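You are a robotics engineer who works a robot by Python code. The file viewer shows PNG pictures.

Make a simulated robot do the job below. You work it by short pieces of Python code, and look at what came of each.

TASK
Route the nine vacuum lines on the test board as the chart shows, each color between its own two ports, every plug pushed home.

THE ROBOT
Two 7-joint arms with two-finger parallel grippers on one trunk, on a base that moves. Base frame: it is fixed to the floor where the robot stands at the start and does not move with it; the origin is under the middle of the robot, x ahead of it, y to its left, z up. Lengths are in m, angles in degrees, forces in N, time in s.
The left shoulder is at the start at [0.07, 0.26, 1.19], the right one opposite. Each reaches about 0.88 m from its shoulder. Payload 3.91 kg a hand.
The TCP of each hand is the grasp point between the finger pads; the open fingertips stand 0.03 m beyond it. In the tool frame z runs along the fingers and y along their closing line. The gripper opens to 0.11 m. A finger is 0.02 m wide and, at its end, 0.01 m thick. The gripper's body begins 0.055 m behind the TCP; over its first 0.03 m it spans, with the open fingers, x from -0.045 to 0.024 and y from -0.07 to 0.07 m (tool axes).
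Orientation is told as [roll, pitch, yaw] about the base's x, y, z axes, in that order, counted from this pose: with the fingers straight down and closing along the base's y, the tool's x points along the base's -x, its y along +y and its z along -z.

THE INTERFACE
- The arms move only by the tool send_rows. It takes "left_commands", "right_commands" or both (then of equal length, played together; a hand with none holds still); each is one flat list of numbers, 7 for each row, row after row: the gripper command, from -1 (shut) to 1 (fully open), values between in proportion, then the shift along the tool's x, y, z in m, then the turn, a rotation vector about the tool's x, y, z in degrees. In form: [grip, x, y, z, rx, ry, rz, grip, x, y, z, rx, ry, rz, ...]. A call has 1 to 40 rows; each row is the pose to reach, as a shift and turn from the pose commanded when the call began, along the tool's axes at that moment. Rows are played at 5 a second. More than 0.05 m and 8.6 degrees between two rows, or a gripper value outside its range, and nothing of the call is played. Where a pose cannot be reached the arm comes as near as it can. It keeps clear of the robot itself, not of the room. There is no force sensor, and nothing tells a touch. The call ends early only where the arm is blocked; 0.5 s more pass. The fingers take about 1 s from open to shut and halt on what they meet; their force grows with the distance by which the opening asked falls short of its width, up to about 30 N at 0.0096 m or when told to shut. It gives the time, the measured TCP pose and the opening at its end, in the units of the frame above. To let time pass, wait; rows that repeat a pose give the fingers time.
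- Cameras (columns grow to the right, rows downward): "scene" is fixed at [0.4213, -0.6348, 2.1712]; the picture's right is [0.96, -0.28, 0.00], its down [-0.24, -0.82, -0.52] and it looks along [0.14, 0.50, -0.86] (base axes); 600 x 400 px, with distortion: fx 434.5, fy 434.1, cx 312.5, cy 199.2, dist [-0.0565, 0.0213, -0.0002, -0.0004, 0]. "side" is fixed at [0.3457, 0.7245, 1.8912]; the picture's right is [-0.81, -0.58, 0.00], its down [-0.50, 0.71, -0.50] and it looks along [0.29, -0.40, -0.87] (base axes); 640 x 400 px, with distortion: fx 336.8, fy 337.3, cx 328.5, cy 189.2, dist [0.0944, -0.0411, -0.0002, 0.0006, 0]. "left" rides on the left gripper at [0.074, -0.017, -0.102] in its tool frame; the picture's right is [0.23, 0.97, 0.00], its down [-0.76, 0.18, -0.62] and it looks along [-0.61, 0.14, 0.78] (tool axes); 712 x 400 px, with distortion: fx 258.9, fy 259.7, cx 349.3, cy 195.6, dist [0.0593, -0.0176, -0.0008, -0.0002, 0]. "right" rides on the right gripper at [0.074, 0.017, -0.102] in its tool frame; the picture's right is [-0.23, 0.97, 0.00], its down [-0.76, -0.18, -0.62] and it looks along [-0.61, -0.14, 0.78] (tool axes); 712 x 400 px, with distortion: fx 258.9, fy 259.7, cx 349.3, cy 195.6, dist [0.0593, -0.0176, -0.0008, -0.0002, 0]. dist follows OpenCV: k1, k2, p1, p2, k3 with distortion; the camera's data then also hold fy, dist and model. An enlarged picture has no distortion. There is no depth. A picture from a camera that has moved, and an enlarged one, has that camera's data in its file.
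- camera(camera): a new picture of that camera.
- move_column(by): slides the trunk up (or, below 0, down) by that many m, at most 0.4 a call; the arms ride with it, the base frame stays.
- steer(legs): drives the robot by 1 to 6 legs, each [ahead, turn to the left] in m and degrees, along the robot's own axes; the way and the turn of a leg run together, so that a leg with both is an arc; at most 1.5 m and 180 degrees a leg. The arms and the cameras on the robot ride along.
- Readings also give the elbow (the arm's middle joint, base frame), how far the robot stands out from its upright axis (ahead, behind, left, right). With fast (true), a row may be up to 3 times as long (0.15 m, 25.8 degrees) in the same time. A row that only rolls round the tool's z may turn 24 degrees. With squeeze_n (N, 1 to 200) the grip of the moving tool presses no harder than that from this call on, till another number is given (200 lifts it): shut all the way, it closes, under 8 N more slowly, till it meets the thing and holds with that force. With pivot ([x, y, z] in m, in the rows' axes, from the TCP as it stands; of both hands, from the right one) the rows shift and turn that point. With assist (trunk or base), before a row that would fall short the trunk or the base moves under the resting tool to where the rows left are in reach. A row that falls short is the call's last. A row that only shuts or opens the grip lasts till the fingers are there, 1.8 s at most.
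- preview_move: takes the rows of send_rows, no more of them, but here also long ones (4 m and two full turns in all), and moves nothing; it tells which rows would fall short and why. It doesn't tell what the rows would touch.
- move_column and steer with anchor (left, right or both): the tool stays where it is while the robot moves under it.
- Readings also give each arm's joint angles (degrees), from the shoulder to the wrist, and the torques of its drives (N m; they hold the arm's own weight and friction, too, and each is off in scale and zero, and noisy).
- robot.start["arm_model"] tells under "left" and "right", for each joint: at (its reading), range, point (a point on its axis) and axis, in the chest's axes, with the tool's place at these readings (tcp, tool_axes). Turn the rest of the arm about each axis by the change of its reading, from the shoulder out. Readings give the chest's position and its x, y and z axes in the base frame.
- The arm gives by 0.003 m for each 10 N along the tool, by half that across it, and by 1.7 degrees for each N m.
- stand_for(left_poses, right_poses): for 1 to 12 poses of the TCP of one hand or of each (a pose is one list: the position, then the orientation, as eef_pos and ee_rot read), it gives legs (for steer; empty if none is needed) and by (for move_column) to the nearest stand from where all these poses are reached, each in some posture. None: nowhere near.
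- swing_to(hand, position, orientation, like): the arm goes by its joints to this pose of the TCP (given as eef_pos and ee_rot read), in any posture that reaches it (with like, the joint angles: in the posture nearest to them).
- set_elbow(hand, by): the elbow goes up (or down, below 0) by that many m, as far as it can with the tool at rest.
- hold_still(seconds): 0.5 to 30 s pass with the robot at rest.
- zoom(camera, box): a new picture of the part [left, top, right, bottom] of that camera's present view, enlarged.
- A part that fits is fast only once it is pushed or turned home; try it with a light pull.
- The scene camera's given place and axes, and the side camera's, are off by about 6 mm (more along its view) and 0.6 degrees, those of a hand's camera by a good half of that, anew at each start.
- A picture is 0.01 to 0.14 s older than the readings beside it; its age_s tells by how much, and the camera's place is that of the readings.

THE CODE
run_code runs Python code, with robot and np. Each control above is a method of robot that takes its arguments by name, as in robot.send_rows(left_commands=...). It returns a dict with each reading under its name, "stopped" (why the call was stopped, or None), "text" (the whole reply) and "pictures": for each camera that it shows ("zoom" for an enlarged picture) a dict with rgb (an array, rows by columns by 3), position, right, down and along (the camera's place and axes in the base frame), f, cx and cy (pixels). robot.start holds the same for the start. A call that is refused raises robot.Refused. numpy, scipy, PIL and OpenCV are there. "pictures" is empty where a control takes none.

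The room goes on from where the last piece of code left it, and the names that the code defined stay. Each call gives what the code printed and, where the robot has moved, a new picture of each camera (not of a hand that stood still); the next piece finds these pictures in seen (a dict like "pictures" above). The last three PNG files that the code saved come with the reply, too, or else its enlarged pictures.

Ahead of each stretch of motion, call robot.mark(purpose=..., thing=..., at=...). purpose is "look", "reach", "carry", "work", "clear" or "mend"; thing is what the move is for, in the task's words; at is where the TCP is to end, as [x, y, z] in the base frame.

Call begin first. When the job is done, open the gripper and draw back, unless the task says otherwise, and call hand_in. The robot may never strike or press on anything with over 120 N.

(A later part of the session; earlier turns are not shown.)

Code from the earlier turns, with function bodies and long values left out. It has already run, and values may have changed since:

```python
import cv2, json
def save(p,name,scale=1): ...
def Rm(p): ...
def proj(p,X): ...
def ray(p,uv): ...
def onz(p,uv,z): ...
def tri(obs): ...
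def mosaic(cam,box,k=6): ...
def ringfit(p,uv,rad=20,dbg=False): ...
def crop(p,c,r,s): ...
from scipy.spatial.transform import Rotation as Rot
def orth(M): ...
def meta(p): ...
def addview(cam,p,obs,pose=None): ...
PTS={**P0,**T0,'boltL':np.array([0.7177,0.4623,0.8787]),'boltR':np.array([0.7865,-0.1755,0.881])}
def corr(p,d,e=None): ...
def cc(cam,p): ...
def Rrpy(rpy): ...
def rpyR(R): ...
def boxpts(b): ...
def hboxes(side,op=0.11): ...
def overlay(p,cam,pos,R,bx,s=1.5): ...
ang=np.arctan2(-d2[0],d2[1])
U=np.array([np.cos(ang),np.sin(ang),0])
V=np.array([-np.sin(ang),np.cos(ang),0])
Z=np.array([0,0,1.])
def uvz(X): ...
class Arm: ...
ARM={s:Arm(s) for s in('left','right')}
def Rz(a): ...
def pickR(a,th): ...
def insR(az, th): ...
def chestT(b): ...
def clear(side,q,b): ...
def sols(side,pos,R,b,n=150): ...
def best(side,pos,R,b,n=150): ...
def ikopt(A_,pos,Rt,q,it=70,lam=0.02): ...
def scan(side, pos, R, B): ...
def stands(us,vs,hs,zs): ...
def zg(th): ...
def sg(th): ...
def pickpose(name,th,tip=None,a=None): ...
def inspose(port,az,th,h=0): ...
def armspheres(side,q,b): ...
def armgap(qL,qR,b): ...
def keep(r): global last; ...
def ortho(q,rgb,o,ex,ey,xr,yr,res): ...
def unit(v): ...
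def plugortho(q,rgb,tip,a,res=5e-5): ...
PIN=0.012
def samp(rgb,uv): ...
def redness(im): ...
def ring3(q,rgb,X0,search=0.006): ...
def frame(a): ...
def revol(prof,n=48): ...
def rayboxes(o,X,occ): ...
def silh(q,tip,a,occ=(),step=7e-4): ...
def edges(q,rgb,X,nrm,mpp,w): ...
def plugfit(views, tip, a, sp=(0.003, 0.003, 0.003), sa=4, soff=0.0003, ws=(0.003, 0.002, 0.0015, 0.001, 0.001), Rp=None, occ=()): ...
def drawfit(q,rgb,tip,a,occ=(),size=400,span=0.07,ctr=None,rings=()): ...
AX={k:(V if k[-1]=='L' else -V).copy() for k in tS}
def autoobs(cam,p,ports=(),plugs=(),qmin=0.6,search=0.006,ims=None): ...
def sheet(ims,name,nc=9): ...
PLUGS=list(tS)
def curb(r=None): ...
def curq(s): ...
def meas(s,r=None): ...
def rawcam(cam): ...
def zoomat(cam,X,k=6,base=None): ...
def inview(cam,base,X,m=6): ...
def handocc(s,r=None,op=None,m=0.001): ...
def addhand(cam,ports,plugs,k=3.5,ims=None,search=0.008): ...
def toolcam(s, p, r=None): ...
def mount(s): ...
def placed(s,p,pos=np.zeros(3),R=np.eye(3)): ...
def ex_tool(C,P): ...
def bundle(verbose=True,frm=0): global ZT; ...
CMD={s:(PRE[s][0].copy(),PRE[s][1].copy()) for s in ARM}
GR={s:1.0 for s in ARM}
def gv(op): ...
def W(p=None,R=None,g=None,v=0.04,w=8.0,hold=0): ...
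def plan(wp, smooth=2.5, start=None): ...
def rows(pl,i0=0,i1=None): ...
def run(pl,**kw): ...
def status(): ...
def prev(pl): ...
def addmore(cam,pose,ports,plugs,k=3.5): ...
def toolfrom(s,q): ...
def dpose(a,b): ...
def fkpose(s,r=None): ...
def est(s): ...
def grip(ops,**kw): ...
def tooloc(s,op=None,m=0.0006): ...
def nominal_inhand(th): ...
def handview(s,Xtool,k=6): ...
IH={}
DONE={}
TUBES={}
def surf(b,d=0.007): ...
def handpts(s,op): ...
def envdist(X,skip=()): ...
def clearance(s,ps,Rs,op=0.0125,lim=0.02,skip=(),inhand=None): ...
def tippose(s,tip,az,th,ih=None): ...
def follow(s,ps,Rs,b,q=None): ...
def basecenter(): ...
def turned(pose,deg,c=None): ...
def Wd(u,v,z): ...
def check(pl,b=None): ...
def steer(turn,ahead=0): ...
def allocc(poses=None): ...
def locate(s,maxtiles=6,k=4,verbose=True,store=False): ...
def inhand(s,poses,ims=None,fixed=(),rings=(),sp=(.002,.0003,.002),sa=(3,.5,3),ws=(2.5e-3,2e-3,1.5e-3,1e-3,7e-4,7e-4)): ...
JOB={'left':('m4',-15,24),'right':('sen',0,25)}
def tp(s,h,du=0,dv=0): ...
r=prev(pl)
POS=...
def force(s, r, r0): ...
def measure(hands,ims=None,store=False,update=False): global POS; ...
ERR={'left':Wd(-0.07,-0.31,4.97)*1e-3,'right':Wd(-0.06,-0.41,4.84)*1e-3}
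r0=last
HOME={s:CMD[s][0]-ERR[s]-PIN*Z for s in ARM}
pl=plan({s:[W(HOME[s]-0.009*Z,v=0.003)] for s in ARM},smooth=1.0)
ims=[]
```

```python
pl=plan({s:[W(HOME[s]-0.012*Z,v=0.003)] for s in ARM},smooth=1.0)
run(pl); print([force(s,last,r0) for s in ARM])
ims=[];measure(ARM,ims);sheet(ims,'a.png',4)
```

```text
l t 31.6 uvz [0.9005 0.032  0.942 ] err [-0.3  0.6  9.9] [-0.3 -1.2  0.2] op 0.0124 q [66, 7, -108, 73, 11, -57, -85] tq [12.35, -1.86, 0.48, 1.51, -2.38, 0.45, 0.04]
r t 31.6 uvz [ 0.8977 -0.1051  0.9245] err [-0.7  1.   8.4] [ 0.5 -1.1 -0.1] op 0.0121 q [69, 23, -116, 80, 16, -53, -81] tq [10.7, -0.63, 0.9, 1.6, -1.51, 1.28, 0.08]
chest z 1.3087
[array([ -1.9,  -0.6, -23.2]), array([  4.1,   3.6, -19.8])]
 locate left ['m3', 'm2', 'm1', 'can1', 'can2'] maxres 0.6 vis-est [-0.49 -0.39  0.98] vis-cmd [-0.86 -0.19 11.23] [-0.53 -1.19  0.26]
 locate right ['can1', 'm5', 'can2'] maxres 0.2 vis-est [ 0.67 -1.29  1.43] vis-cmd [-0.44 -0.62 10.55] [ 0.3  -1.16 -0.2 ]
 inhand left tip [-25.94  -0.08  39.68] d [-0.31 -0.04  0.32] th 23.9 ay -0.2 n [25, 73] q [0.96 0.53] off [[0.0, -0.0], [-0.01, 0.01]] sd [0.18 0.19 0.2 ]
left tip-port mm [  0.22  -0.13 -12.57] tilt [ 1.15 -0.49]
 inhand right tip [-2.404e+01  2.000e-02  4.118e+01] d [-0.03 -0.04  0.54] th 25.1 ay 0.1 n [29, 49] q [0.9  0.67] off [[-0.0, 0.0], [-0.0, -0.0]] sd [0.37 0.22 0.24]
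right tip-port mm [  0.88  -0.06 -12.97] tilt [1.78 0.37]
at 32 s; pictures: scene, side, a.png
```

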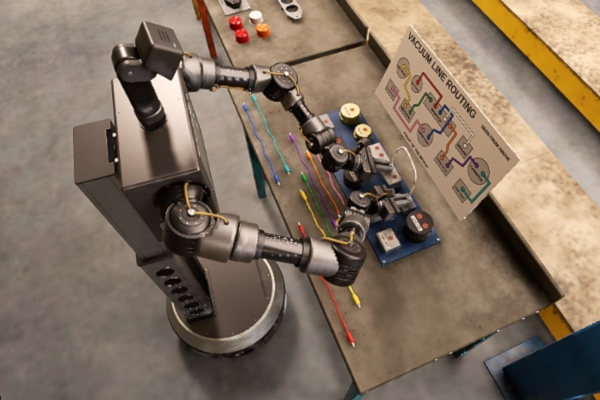

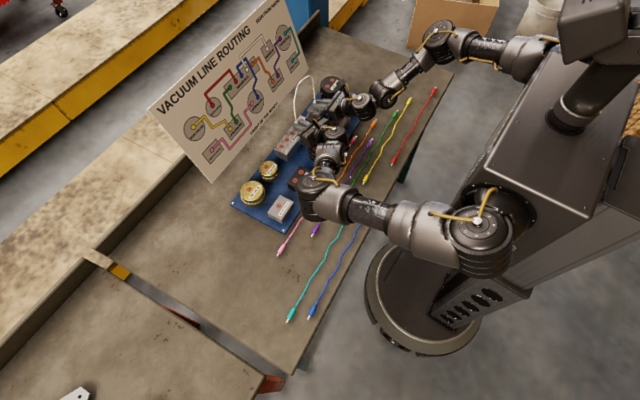

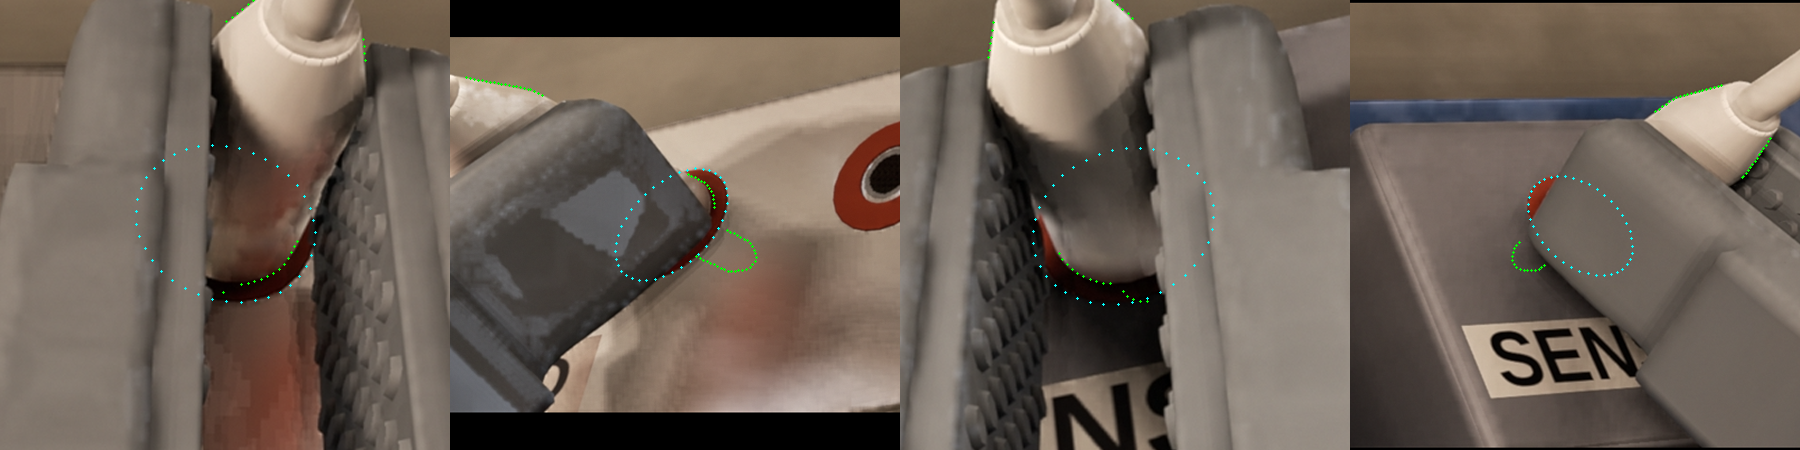

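```python
pl=plan({s:[W(HOME[s]+0.0015*Z,v=0.006)] for s in ARM},smooth=1.0)
robot.mark(purpose='work',thing='white vacuum line plugs',at=HOME['left'].round(3).tolist())
run(pl); print([force(s,last,r0) for s in ARM])
ims=[];measure(ARM,ims);sheet(ims,'a.png',4)
```

```text
l t 32.8 uvz [0.9007 0.0309 0.9435] err [-0.1 -0.5 -2.1] [ 0.2  0.4 -0. ] op 0.0124 q [66, 8, -106, 75, 7, -58, -85] tq [31.23, -2.1, 8.42, 0.85, 3.0, 0.02, 0.02]
r t 32.8 uvz [ 0.8984 -0.1053  0.9254] err [-0.   0.8 -4.2] [0.1 0.3 0. ] op 0.0121 q [69, 24, -114, 82, 13, -53, -81] tq [23.66, -0.4, 8.92, 1.05, 2.08, 0.17, 0.05]
chest z 1.3085
[array([ 4.1, -1.9,  2.8]), array([2.4, 1.4, 0.9])]
 locate left ['m3', 'm2', 'm1', 'can1', 'can2'] maxres 0.7 vis-est [-0.01 -0.32  0.79] vis-cmd [-0.   -0.47 -1.43] [ 0.17  0.34 -0.02]
 locate right ['can1', 'm5', 'can2'] maxres 0.3 vis-est [ 0.07 -0.72  1.18] vis-cmd [ 0.34 -0.67 -2.29] [0.12 0.23 0.11]
 inhand left tip [-25.96  -0.08  39.71] d [-0.34 -0.05  0.35] th 23.9 ay -0.2 n [25, 74] q [0.96 0.53] off [[0.0, -0.0], [-0.01, 0.01]] sd [0.21 0.2  0.21]
left tip-port mm [ 1.000e-02 -6.000e-02 -1.251e+01] tilt [-0.38  0.23]
 inhand right tip [-2.406e+01  3.000e-02  4.116e+01] d [-0.05 -0.03  0.52] th 25.1 ay 0.2 n [29, 48] q [0.86 0.69] off [[-0.0, -0.0], [-0.0, 0.0]] sd [0.38 0.22 0.24]
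right tip-port mm [  0.69  -0.09 -13.  ] tilt [0.4  0.19]
at 33 s; pictures: scene, side, a.png
```

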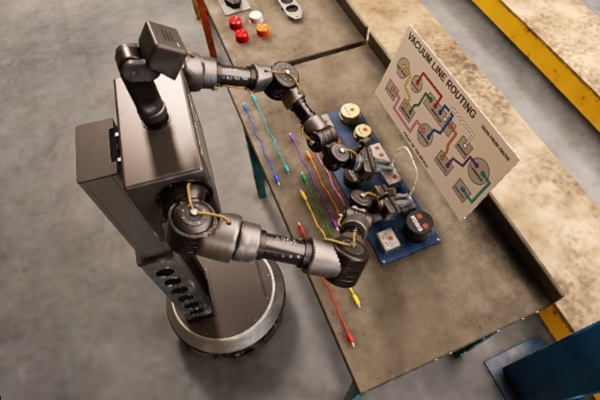

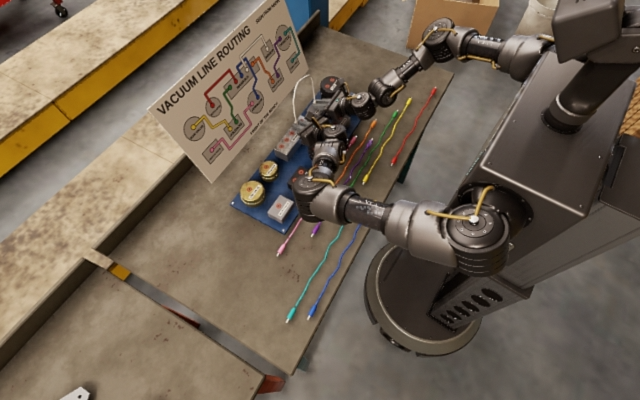

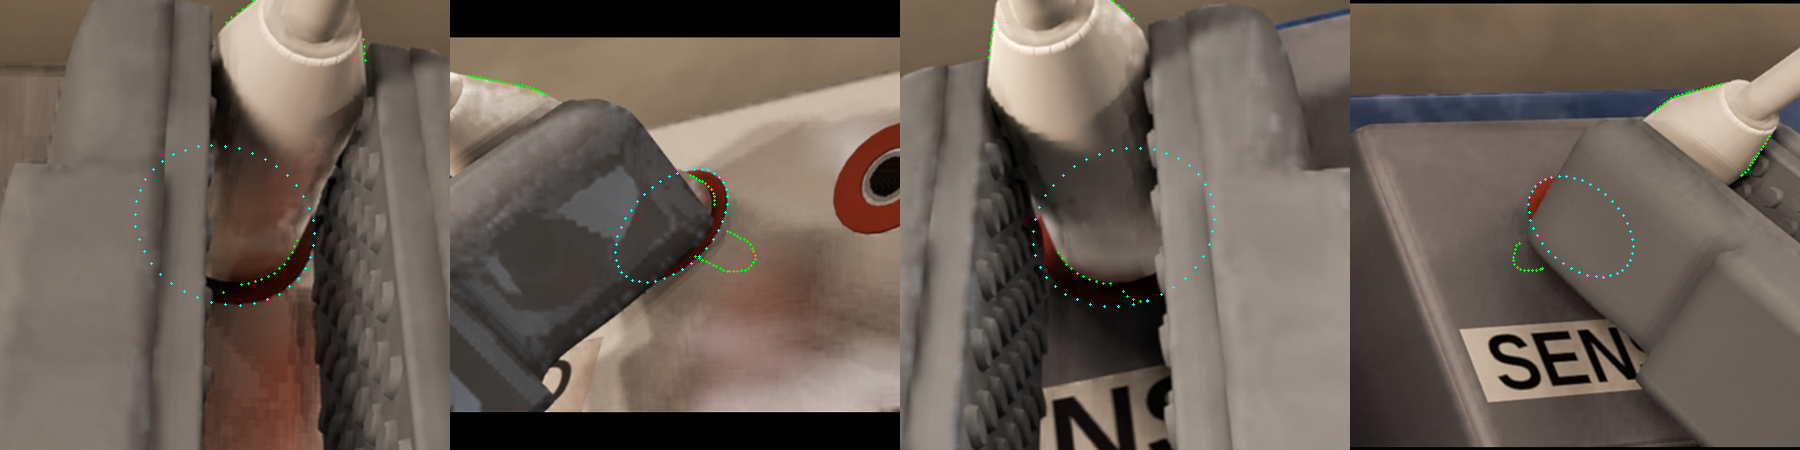

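```python
DONE.update(m4='white',sen='white'); LYING=[k for k in PLUGS if not k.startswith('white')]; IH.clear()
def withrow(pl,g0=None):
    # prepend a row that only moves the fingers
    return {s:(np.vstack([CMD[s][0][None],p]),np.concatenate([CMD[s][1][None],R]),np.r_[g[0],g]) for s,(p,R,g) in pl.items()}
def back(s,d=0.05,up=0.0): p,R=CMD[s]; return p-d*R[:,2]+up*Z
def arch(A,B,L=0.354,n=80):
    # rough standing arch between two ports
    A=A+0.032*Z;B=B+0.032*Z;t=np.linspace(0,1,n)[:,None]
    for h in np.arange(0.05,0.4,0.002):
        C=(1-t)**3*A+3*t*(1-t)**2*(A+h*Z)+3*t*t*(1-t)*(B+h*Z)+t**3*B
        if np.linalg.norm(np.diff(C,axis=0),axis=1).sum()>=L: break
    return C
TUBES['white']=arch(PTS['m4'],PTS['sen'])
def standat(rel): b=curb(); b[2]=np.degrees(ang)+rel; return b
def relh(): return curb()[2]-np.degrees(ang)
for rel in(-46,-42,-38):
    b=standat(rel); o=[scan(s,*pickpose(n,th,a=AX[n]),[b]) for s,n,th in[('left','redL',22),('right','redR',24)]]
    print(rel,[m.round(0) for m,q in o],[np.degrees(q[0]).round(0) for m,q in o],round(armgap(o[0][1][0],o[1][1][0],b),3))
PK={'left':('redL',22),'right':('redR',24)}
def pk(s,h=0): n,th=PK[s]; p,R=pickpose(n,th,a=AX[n]); return p+h*Z,R
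TURN=-42-relh()
A={s:turned(pk(s,0.125),-TURN) for s in ARM}; print({s:uvz(A[s][0]).round(3) for s in A})
pl=withrow(plan({s:[W(back(s,0.06),g=0.024,v=0.025),W(*A[s])] for s in ARM}))
check(pl);prev(pl)
for s in ARM:
    ps=[turned(A[s],a) for a in np.linspace(0,TURN,10)]; print(clearance(s,[p for p,_ in ps],[R for _,R in ps],op=0.024,lim=0.08)[:4])
```

```text
-46 [array([19.]), array([19.])] [array([  90.,    2., -128.,  107.,  -65.,    8.,  -33.]), array([  87.,   -4., -128.,   64.,  -65.,   -9., -153.])] 0.052
-42 [array([18.]), array([18.])] [array([  90.,   -2., -128.,  103.,  -66.,   10.,  -36.]), array([  87.,    2., -127.,   70.,  -66.,  -11., -149.])] 0.056
-38 [array([17.]), array([18.])] [array([  90.,   -6., -128.,   99.,  -67.,   12.,  -40.]), array([  88.,    7., -128.,   76.,  -66.,  -13., -146.])] 0.06
{'left': array([0.586, 0.181, 1.018]), 'right': array([ 0.809, -0.114,  1.018])}
left margin [32, 32, 34, 36, 38, 40, 40, 38, 31, 22, 16, 11, 5, -2, -8, -14, -19, -25, -30, -35, -39, -44, -46, -47] e 0.0 [  19.  -14.  -23.  118.  -14. -162. -195.] [(4.9, 'fing', 'plug_m4'), (8.3, 'fing', 'man'), (9.6, 'fing', 'tube_white'), (15.7, 'box', 'res')]
right margin [49, 50, 51, 51, 46, 44, 43, 43, 43, 43, 44, 42, 39, 36, 33, 31, 28, 26, 24, 22, 20, 18, 17, 16] e 0.0 [ 105.    2. -130.   84.  -68.    0. -142.] [(4.9, 'fing', 'plug_sen'), (7.5, 'fing', 'sen'), (10.2, 'fing', 'tube_white'), (10.4, 'box', 'pur')]
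gap [38, 40, 43, 49, 58, 70, 83, 96, 108, 120, 132, 127, 121, 115, 109, 104, 99, 96, 93, 91, 91, 91, 93, 93]
rows 24 | every row is in reach
[]
[(73.2, 'fing', 'can'), (73.8, 'body', 'tube_white')]
at 33 s; pictures: scene, side
```

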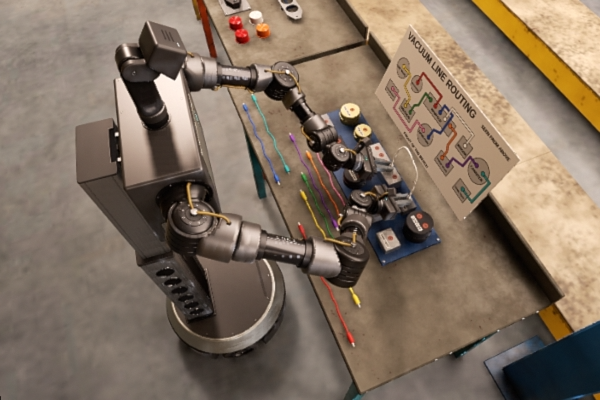

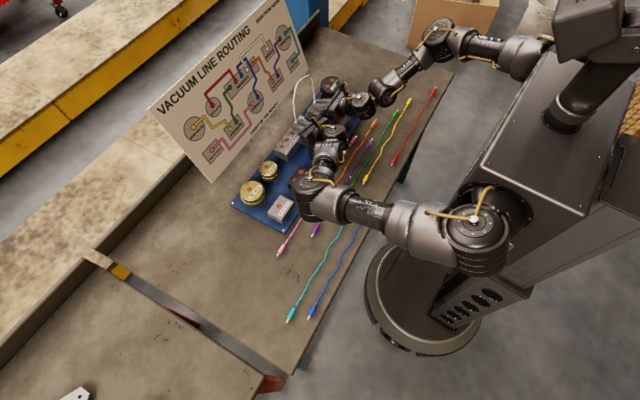

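```python
pl2=plan({s:[W(back(s,0.06),g=0.024,v=0.025),W(*A[s]),W(*turned(pk(s,0),-TURN))] for s in ARM})
r=prev(pl2); print({k:v for k,v in r.items() if k!='pictures'})
def follow(s,ps,Rs,b,q=None):
    # best of forward and backward continuation
    q0=curq(s) if q is None else q; o,Rb=chestT(b); out=[]
    for rev in(False,True):
        q=q0 if not rev else scan(s,ps[-1],Rs[-1],[b])[1][0]; Qs=[];E=[]
        for p,R in (zip(ps,Rs) if not rev else zip(ps[::-1],Rs[::-1])):
            qq,e=ikopt(ARM[s],Rb.T@(p-o),Rb.T@R,q[None],it=14); q=qq[0];Qs.append(q);E.append(e[0])
        Qs=np.array(Qs)[::-1 if rev else 1]; out.append((ARM[s].margin(Qs).min(),Qs,np.array(E)))
    return max(out,key=lambda x:x[0])[1:]
check(pl2)
```

```text
rows 26 | every row is in reach
{'stopped': None, 'text': 'every row is in reach', 'every row is in reach': ''}
left margin [33, 34, 35, 37, 38, 37, 31, 27, 26, 25, 25, 25, 25, 25, 24, 24, 24, 24, 23, 23, 22, 22, 21, 19, 19, 18] e 0.0 [  90.   -2. -128.  103.  -66.   10.  -37.] [(1.8, 'fing', 'table'), (4.9, 'fing', 'plug_m4'), (9.8, 'fing', 'tube_white'), (10.5, 'fing', 'man'), (17.9, 'box', 'res')]
right margin [49, 51, 51, 46, 44, 43, 43, 43, 43, 44, 42, 38, 35, 33, 30, 28, 26, 24, 22, 20, 18, 17, 17, 17, 18, 18] e 0.0 [  87.    2. -127.   70.  -66.  -11. -149.] [(-16.6, 'fing', 'pur'), (-3.5, 'fing', 'board'), (1.9, 'fing', 'table'), (5.0, 'fing', 'plug_sen'), (9.8, 'fing', 'sen'), (10.3, 'fing', 'tube_white')]
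gap [40, 43, 49, 58, 70, 83, 96, 109, 121, 133, 127, 121, 115, 109, 104, 99, 95, 92, 91, 86, 71, 62, 58, 56, 56, 56]
at 33 s; pictures: scene, side
```

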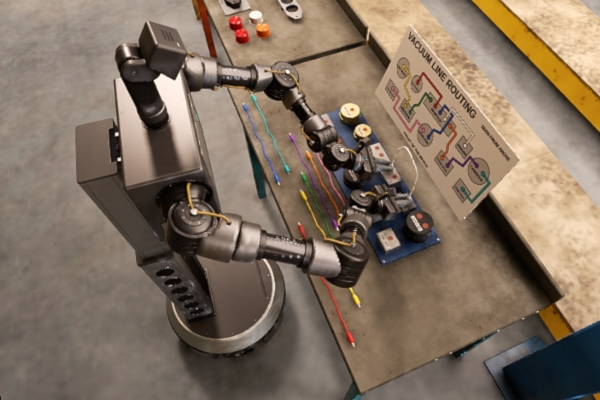

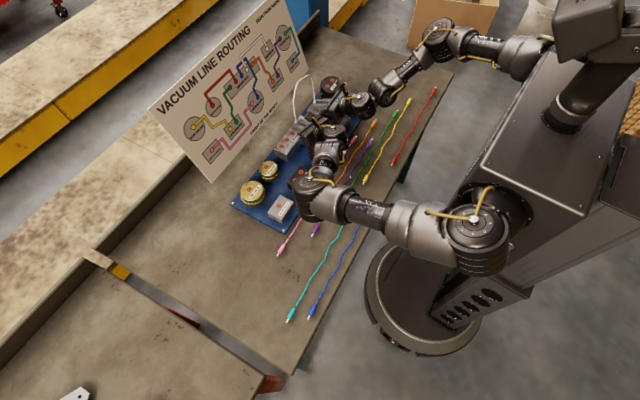

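```python
robot.mark(purpose='clear',thing='white vacuum line',at=A['left'][0].round(3).tolist())
run(pl)
def steer(turn,ahead=0):
    E0={s:est(s) for s in ARM}; b0=curb()
    r=keep(robot.steer(legs=[[ahead,turn]])); E1={s:est(s) for s in ARM}
    dy=np.mean([np.degrees(Rot.from_matrix(E1[s][1]@E0[s][1].T).as_rotvec()[2]) for s in ARM]); Rr=Rz(dy)
    t=np.mean([E1[s][0]-Rr@E0[s][0] for s in ARM],0)*[1,1,0]
    for s in ARM: CMD[s]=(Rr@CMD[s][0]+t,Rr@CMD[s][1])
    print('base',r['robot x, y, heading'],'turned',round(dy,2),'rel heading',round(relh(),1)); return r
robot.mark(purpose='reach',thing='red vacuum line',at=pk('left')[0].round(3).tolist())
steer(TURN); status()
ims=[]
for c in('side','scene'): ims.append(cv2.resize(zoomat(c,(PTS['m4']+PTS['sen'])/2+0.09*Z,4)['rgb'],(900,580)))
sheet(ims,'a.png',2)
```

```text
l t 39.4 uvz [0.5857 0.181  1.0188] err [-0.2  0.2  0.5] [ 0.1  0.1 -0.2] op 0.0241 q [105, 2, -119, 115, -69, 22, -31] tq [24.64, 0.83, 5.11, -1.76, -0.69, 0.25, -0.01]
r t 39.4 uvz [ 0.8084 -0.1136  1.0179] err [-0.4  0.3 -0.4] [ 0.2 -0.1  0. ] op 0.0242 q [105, 2, -130, 84, -67, 0, -142] tq [24.17, 1.43, 4.95, -2.96, -0.55, -0.16, 0.06]
chest z 1.3072
base [0.1968, 0.1286, -35.6] turned -36.81 rel heading -41.9
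l t 42.2 uvz [ 0.559  -0.0598  1.018 ] err [-0.6 -0.  -0.3] [0.2 0.1 0.1] op 0.0241 q [105, 2, -119, 115, -69, 22, -31] tq [24.33, -0.02, 5.34, -2.07, -0.63, 0.3, -0.06]
r t 42.2 uvz [ 0.5621 -0.429   1.0177] err [ 0.5  0.2 -0.6] [ 0.3 -0.2 -0.1] op 0.0242 q [105, 3, -130, 84, -67, 0, -142] tq [24.26, 1.42, 4.73, -3.11, -0.59, -0.1, 0.01]
chest z 1.308
at 42 s; pictures: scene, right, left, side, a.png
```

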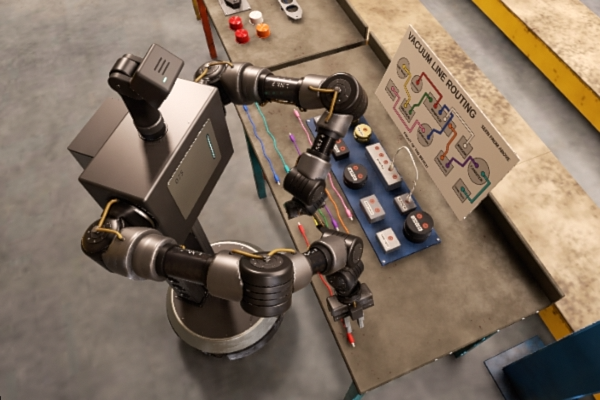

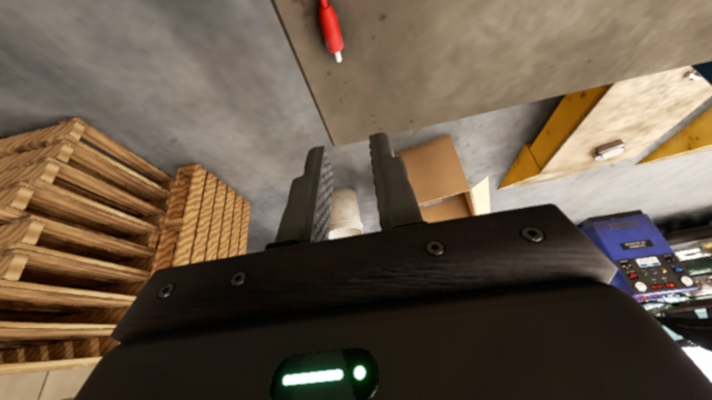

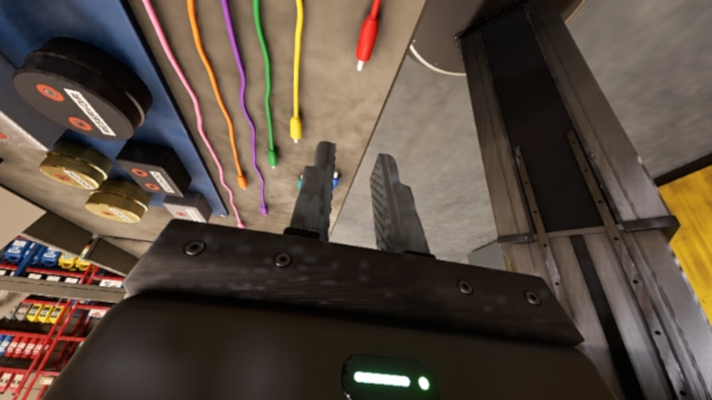

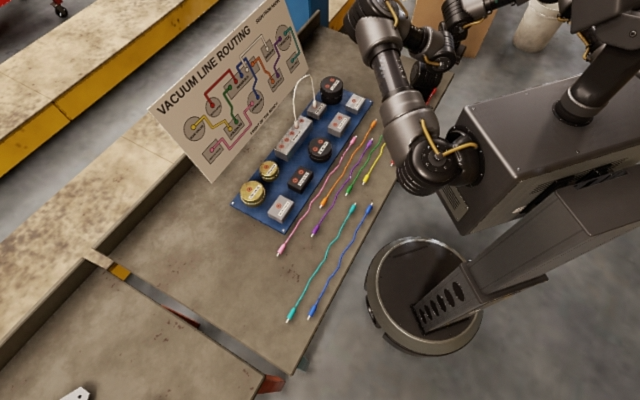

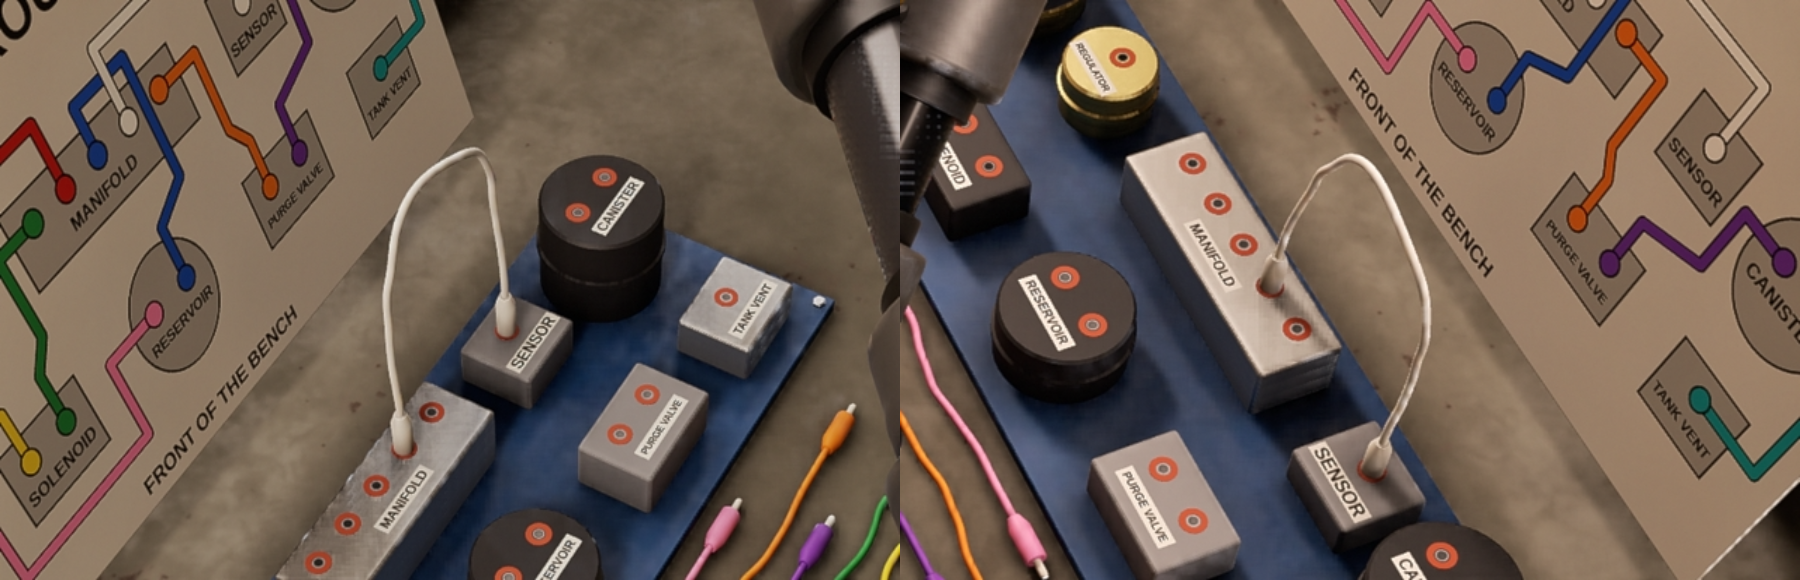

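```python
def seeplug(s,n,ims=None):
    base=placed(s,rawcam(s),*CMD[s]); z=placed(s,zoomat(s,PTS[n]-0.02*AX[n],4,base),*CMD[s]); q=cc(s,z); occ=allocc({k:CMD[k] for k in ARM})
    f=plugfit([(q,z['rgb'])],PTS[n],AX[n],sp=(.004,.004,1e-5),sa=(3,3,.01),soff=1e-6,ws=(5e-3,4e-3,3e-3,2e-3,1.5e-3,1e-3,1e-3),occ=occ)
    print(' see',s,n,'d',(uvz(f['tip']-PTS[n])*1e3).round(2),'yaw',np.degrees(np.cross(AX[n],f['a'])[2]).round(1),'q',round(f['q'][0],2),'est-cmd',dpose(est(s),CMD[s])[0])
    if ims is not None: ims.append(drawfit(q,z['rgb'],f['tip'],f['a'],occ,size=300,span=0.09))
    return f
ims=[];F={s:seeplug(s,PK[s][0],ims) for s in ARM};sheet(ims,'a.png',2)
locate('left')
for rel in(0,5,10,15):
    b=standat(rel); o=[scan(s,*inspose(pt,az,th),[b]) for s,pt,az,th in[('left','reg',-20,22),('right','m2',0,24)]]
    print(rel,[m.round(0) for m,q in o],[np.degrees(q[0]).round(0) for m,q in o],round(armgap(o[0][1][0],o[1][1][0],b),3))
for s,pt,az,th in[('left','reg',-20,22),('right','m2',0,24),('right','m2',-8,24)]:
    print(pt,az,clearance(s,*tippose(s,PTS[pt]-0.0126*Z,az,th,nominal_inhand(th)),op=0.024,lim=0.03))
```

```text
see left redL d [ 0.37  0.24 -0.  ] yaw 0.5 q 0.98 est-cmd [-0.23 -0.4  -0.1 ]
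 see right redR d [-1.01 -1.37 -0.  ] yaw 0.1 q 0.98 est-cmd [-0.27 -0.12 -0.18]
 locate left ['res2', 'res1', 'sol2', 'sol1', 'reg', 'egr'] maxres 0.4 vis-est [ 0.66 -0.53  0.23] vis-cmd [ 0.43 -0.93  0.13] [0.15 0.07 0.02]
0 [array([53.]), array([30.])] [array([  52.,   30.,  -86.,   86.,   13.,  -35., -112.]), array([  60.,    7., -100.,   74.,   18.,  -67.,  -97.])] 0.047
5 [array([47.]), array([37.])] [array([  55.,   24.,  -88.,   80.,   10.,  -32., -112.]), array([  62.,   14., -102.,   80.,   19.,  -71.,  -93.])] 0.047
10 [array([40.]), array([42.])] [array([  56.,   17.,  -89.,   74.,    8.,  -29., -111.]), array([  57.,   19.,  -99.,   84.,   36.,  -73., -111.])] 0.047
15 [array([33.]), array([38.])] [array([  58.,   10.,  -91.,   67.,    6.,  -25., -109.]), array([  59.,   25., -104.,   89.,   41.,  -77., -108.])] 0.047
reg -20 [(4.4, 'fing', 'reg'), (14.3, 'box', 'sol'), (20.3, 'body', 'egr'), (23.0, 'box', 'heat'), (27.1, 'fing', 'egr'), (28.6, 'body', 'sol')]
m2 0 [(4.5, 'fing', 'man'), (12.0, 'box', 'res'), (25.9, 'body', 'res')]
m2 -8 [(4.5, 'fing', 'man'), (12.0, 'box', 'res'), (25.9, 'body', 'res')]
at 42 s; pictures: a.png
```

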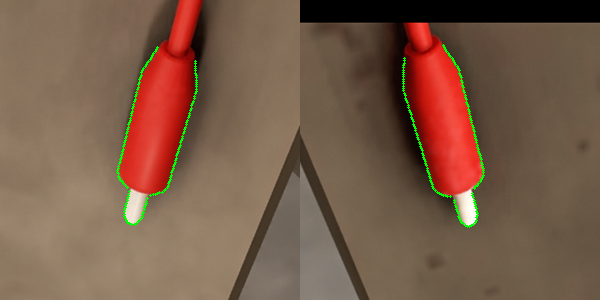

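```python
def pick(color,F,lat=None,via=None):
    T={}
    for s in ARM:
        n,th=PK[s]; a=unit(0.5*F[s]['a']+0.5*AX[n]); tip=F[s]['tip']; T[s]=pickpose(n,th,tip=tip,a=a)
        if lat and s in lat: T[s]=(T[s][0]+lat[s]*U,T[s][1])
    pl=plan({s:[W(T[s][0]+0.03*Z,T[s][1]),W(*T[s],v=0.013)] for s in ARM},smooth=2.0)
    pl={s:(np.vstack([p,p[-1:]]),np.concatenate([R,R[-1:]]),np.r_[g,g[-1]]) for s,(p,R,g) in pl.items()}
    for s in ARM: print(s,clearance(s,pl[s][0],pl[s][1],op=(GR[s]+1)*0.055)[:4])
    r=prev(pl); assert 'every row' in r['text']
    robot.mark(purpose='reach',thing=color+' vacuum line',at=T['left'][0].round(3).tolist())
    pl={s:(p,R,np.r_[g[:-1],-1.0]) for s,(p,R,g) in pl.items()}
    # the last row only shuts the fingers; the row before it lets the hand arrive
    pl={s:(np.vstack([p[:-1],p[-1:],p[-1:]]),np.concatenate([R[:-1],R[-1:],R[-1:]]),np.r_[g[:-1],g[-2],-1.0]) for s,(p,R,g) in pl.items()}
    run(pl)
    for s in ARM: assert 0.0105<last[s+'_opening']<0.0135,'bad grasp'; IH[s]=nominal_inhand(PK[s][1]); LYING.remove(PK[s][0])
def liftplan(A,h=0.055):
    return plan({s:[W(CMD[s][0]+h*Z+(-1 if s=='left' else 1)*0.004*V,v=0.025),W(*A[s])] for s in ARM})
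pick('red',F)
JOB={'left':('reg',-20,22),'right':('m2',0,24)}
TURN=5-relh()
A={'left':turned(tippose('left',Wd(0.80,0.27,0.99),-22,22),-TURN),'right':turned(tippose('right',Wd(0.78,0.07,0.99),5,24),-TURN)}
pl=liftplan(A); check(pl); r=prev(pl); assert 'every row' in r['text']
robot.mark(purpose='carry',thing='red vacuum line',at=tp('left',0)[0].round(3).tolist())
run(pl); steer(TURN)
POS={s:locate(s,store=True) for s in ARM}; ims=[]
for s in ARM: IH[s]=inhand(s,POS,ims)
sheet(ims,'a.png',4)
```

```text
left [(1.8, 'fing', 'table')]
right [(1.9, 'fing', 'table')]
rows 8 | every row is in reach
l t 44.5 uvz [ 0.5572 -0.0591  0.8923] err [-1.8  1.  -1. ] [ 0.2  0.2 -0. ] op 0.0121 q [90, -2, -128, 103, -66, 10, -37] tq [25.24, -0.33, 4.84, -0.07, -0.68, 0.25, -0.04]
r t 44.5 uvz [ 0.5583 -0.4297  0.8922] err [-0.3  1.5 -1.1] [ 0.3 -0.2 -0.1] op 0.012 q [88, 2, -129, 71, -64, -11, -149] tq [24.57, -0.2, 4.71, -2.07, -0.43, -0.1, 0.03]
chest z 1.3075
left margin [19, 19, 20, 21, 21, 22, 23, 24, 24, 24, 22, 21, 21, 20, 20, 20, 20, 20, 21, 22, 23, 24, 25, 26] e 0.0 [  64.   43. -100.  118.   17.  -49. -111.] [(5.5, 'plug', 'table'), (7.1, 'fing', 'table')]
right margin [18, 18, 18, 18, 20, 21, 23, 25, 26, 27, 29, 30, 30, 31, 31, 29, 27, 25, 17, 8, 0, -5, -7, -7] e 0.0 [ 102.  -28. -153.  117.  -91.  -53.   83.] [(5.6, 'plug', 'table'), (7.2, 'fing', 'table')]
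gap [57, 55, 55, 61, 76, 87, 89, 94, 99, 106, 113, 122, 132, 142, 153, 164, 160, 154, 148, 143, 137, 132, 130, 129]
span [325, 323, 318, 309, 296, 282, 269, 256, 245, 234, 225, 216, 208, 202, 197, 193, 190, 189, 189, 190, 193, 197, 199, 200]
rows 24 | right hand would fall short: row 22, 23, 24 (row 22: joint 3, 5 at its end (1 is at the shoulder); short by 0.006 m and 6.0 degrees; another posture of the arm reaches the last pose; with assist the robot looks for a place from which the rows are in reach)
Traceback (most recent call last):
  File "code42", line 23, in <module>
    pl=liftplan(A); check(pl); r=prev(pl); assert 'every row' in r['text']
                                                  ^^^^^^^^^^^^^^^^^^^^^^^^
AssertionError
at 45 s; pictures: scene, right, left, side
```

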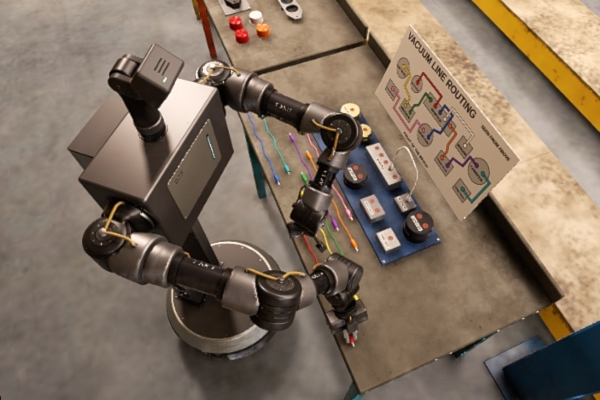

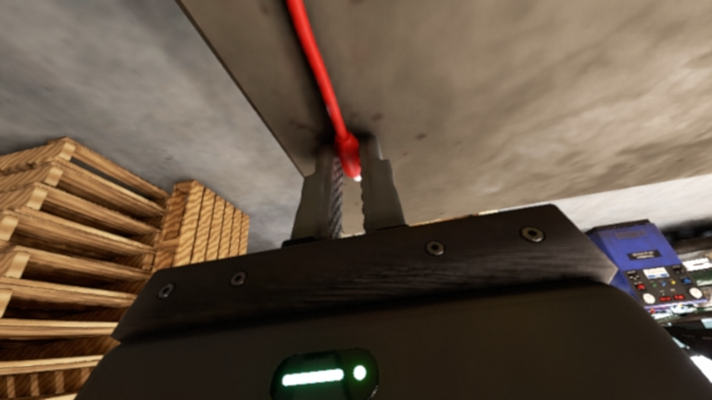

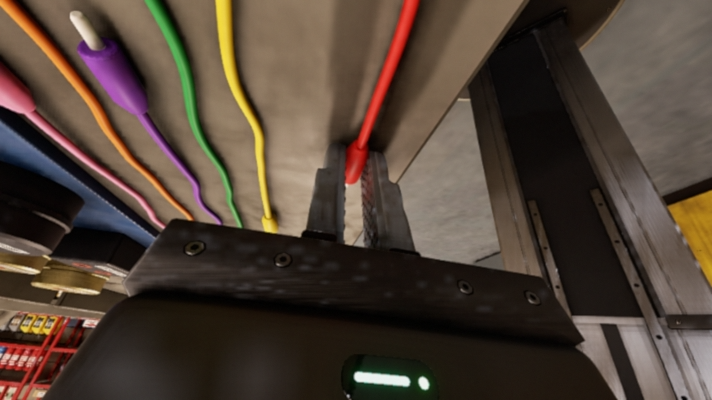

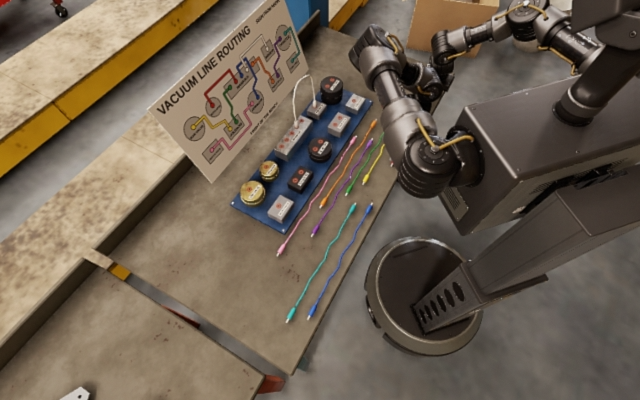

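```python
def approach(A,hands,wait=None,frame=0):
    out={}
    for s in ARM:
        if s in hands: out[s]=[W(*turned(tp(s,0.03,-0.005),frame)),W(*turned(tp(s,0.005),frame),v=0.015)]
        else: out[s]=[W(*turned(wait[s],frame)),W()]
    return out
for (uR,vR,azR) in [(0.80,0.05,20),(0.80,0.05,30),(0.82,0.07,20)]:
    A={'left':turned(tippose('left',Wd(0.80,0.27,0.99),-25,22),-TURN),'right':turned(tippose('right',Wd(uR,vR,0.99),azR,24),-TURN)}
    ap=approach(A,ARM,frame=-TURN)
    pl2=plan({s:[W(CMD[s][0]+0.055*Z,v=0.025),W(*A[s])]+ap[s] for s in ARM}); print(uR,vR,azR); prev(pl2)
    Q,E=follow('right',*pl2['right'][:2],curb()); print(ARM['right'].margin(Q).min(1).round(0).astype(int).tolist(),np.degrees(Q[-1]).round(0))
```

```text
0.8 0.05 20
rows 27 | every row is in reach
[18, 18, 18, 19, 20, 23, 25, 27, 29, 31, 33, 36, 35, 32, 30, 28, 26, 24, 23, 23, 28, 35, 41, 40, 38, 37, 37] [  58.   14.  -96.   82.   29.  -71. -109.]
0.8 0.05 30
rows 27 | every row is in reach
[18, 18, 18, 19, 21, 23, 25, 27, 30, 32, 35, 37, 36, 34, 31, 29, 27, 25, 24, 24, 28, 36, 44, 40, 38, 37, 37] [  58.   14.  -96.   82.   29.  -71. -109.]
0.82 0.07 20
rows 27 | every row is in reach
[18, 18, 18, 19, 20, 23, 25, 27, 29, 31, 34, 36, 38, 36, 34, 32, 30, 28, 27, 28, 31, 38, 41, 40, 38, 37, 37] [  58.   14.  -96.   82.   28.  -71. -109.]
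at 45 s; pictures: scene, side
```

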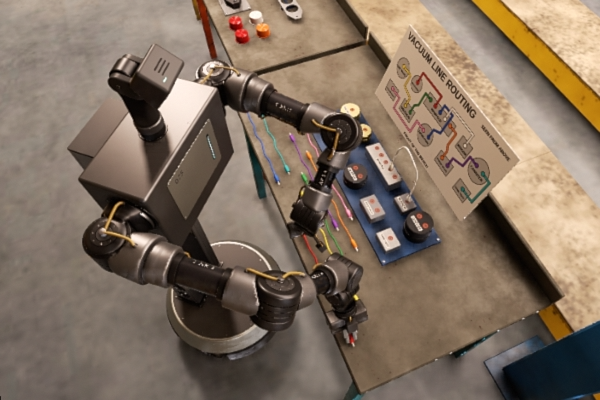

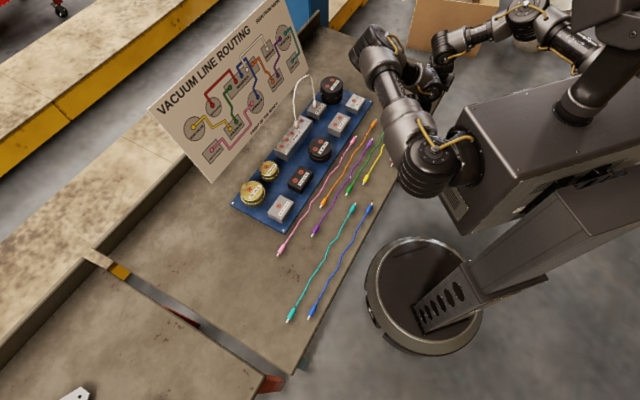

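```python
A={'left':turned(tippose('left',Wd(0.81,0.27,0.99),-25,22),-TURN),'right':turned(tippose('right',Wd(0.81,0.07,0.99),20,24),-TURN)}
pl=liftplan(A); check(pl); r=prev(pl); assert 'every row' in r['text']
robot.mark(purpose='carry',thing='red vacuum line',at=tp('left',0)[0].round(3).tolist())
run(pl); steer(TURN)
POS={s:locate(s,store=True) for s in ARM}; ims=[]
for s in ARM: IH[s]=inhand(s,POS,ims)
sheet(ims,'a.png',4)
```

```text
left margin [19, 19, 20, 21, 22, 23, 23, 24, 25, 23, 23, 22, 21, 21, 21, 22, 22, 23, 25, 27, 28, 28] e 0.0 [  64.   44.  -98.  116.   12.  -44. -108.] [(5.7, 'plug', 'table'), (7.3, 'fing', 'table')]
right margin [18, 18, 18, 18, 20, 22, 25, 27, 29, 31, 33, 35, 37, 35, 32, 30, 29, 27, 26, 25, 26, 26] e 0.0 [  67.   30. -111.  118.   43.  -71. -122.] [(5.8, 'plug', 'table'), (7.4, 'fing', 'table')]
gap [57, 55, 56, 65, 85, 92, 97, 104, 113, 123, 134, 146, 159, 173, 186, 185, 180, 174, 169, 164, 161, 160]
span [325, 322, 317, 308, 294, 279, 266, 253, 241, 231, 221, 213, 206, 201, 196, 194, 192, 192, 194, 196, 199, 200]
rows 22 | every row is in reach
l t 49.5 uvz [ 0.7342 -0.1969  1.026 ] err [-0.6 -1.3 -1. ] [0.  0.2 0.2] op 0.012 q [75, 42, -114, 115, 19, -45, -103] tq [23.47, 0.23, 7.17, 2.7, 2.24, 0.12, 0.04]
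r t 49.5 uvz [ 0.5735 -0.3461  1.0261] err [-0.  -0.9 -1.7] [ 0.3 -0.3 -0.4] op 0.012 q [75, 28, -121, 118, 42, -72, -112] tq [19.86, 0.99, 7.17, 2.2, 1.13, 0.7, 0.1]
chest z 1.307
base [0.1972, 0.1245, 11.5] turned 46.95 rel heading 5.0
 locate left ['egr', 'reg', 'm1', 'res1', 'res2', 'pur1', 'm2', 'm3', 'm5', 'pur2', 'can1', 'can2'] maxres 1.4 vis-est [ 0.32 -0.33  0.5 ] vis-cmd [ 0.75 -2.29 -0.45] [-0.13  0.17  0.18]
 locate right ['sol2', 'sol1', 'm3', 'm2', 'm1', 'm5', 'reg', 'egr', 'heat'] maxres 2.1 vis-est [ 0.73 -1.5   0.03] vis-cmd [ 0.23 -1.78 -0.22] [ 0.33 -0.11 -0.25]
 inhand left tip [-2.564e+01 -2.000e-02  3.948e+01] d [-1.16 -0.02  1.26] th 22.1 ay -0.2 n [24, 141] q [0.96 0.93] off [[0.0, -0.0], [-0.01, 0.03]] sd [0.11 0.19 0.15]
 inhand right tip [-23.45   0.08  37.82] d [ 0.42  0.08 -1.46] th 23.2 ay 0.3 n [35, 136] q [1.   0.91] off [[-0.0, 0.01], [0.01, -0.07]] sd [0.11 0.18 0.15]
at 52 s; pictures: scene, right, left, side, a.png
```

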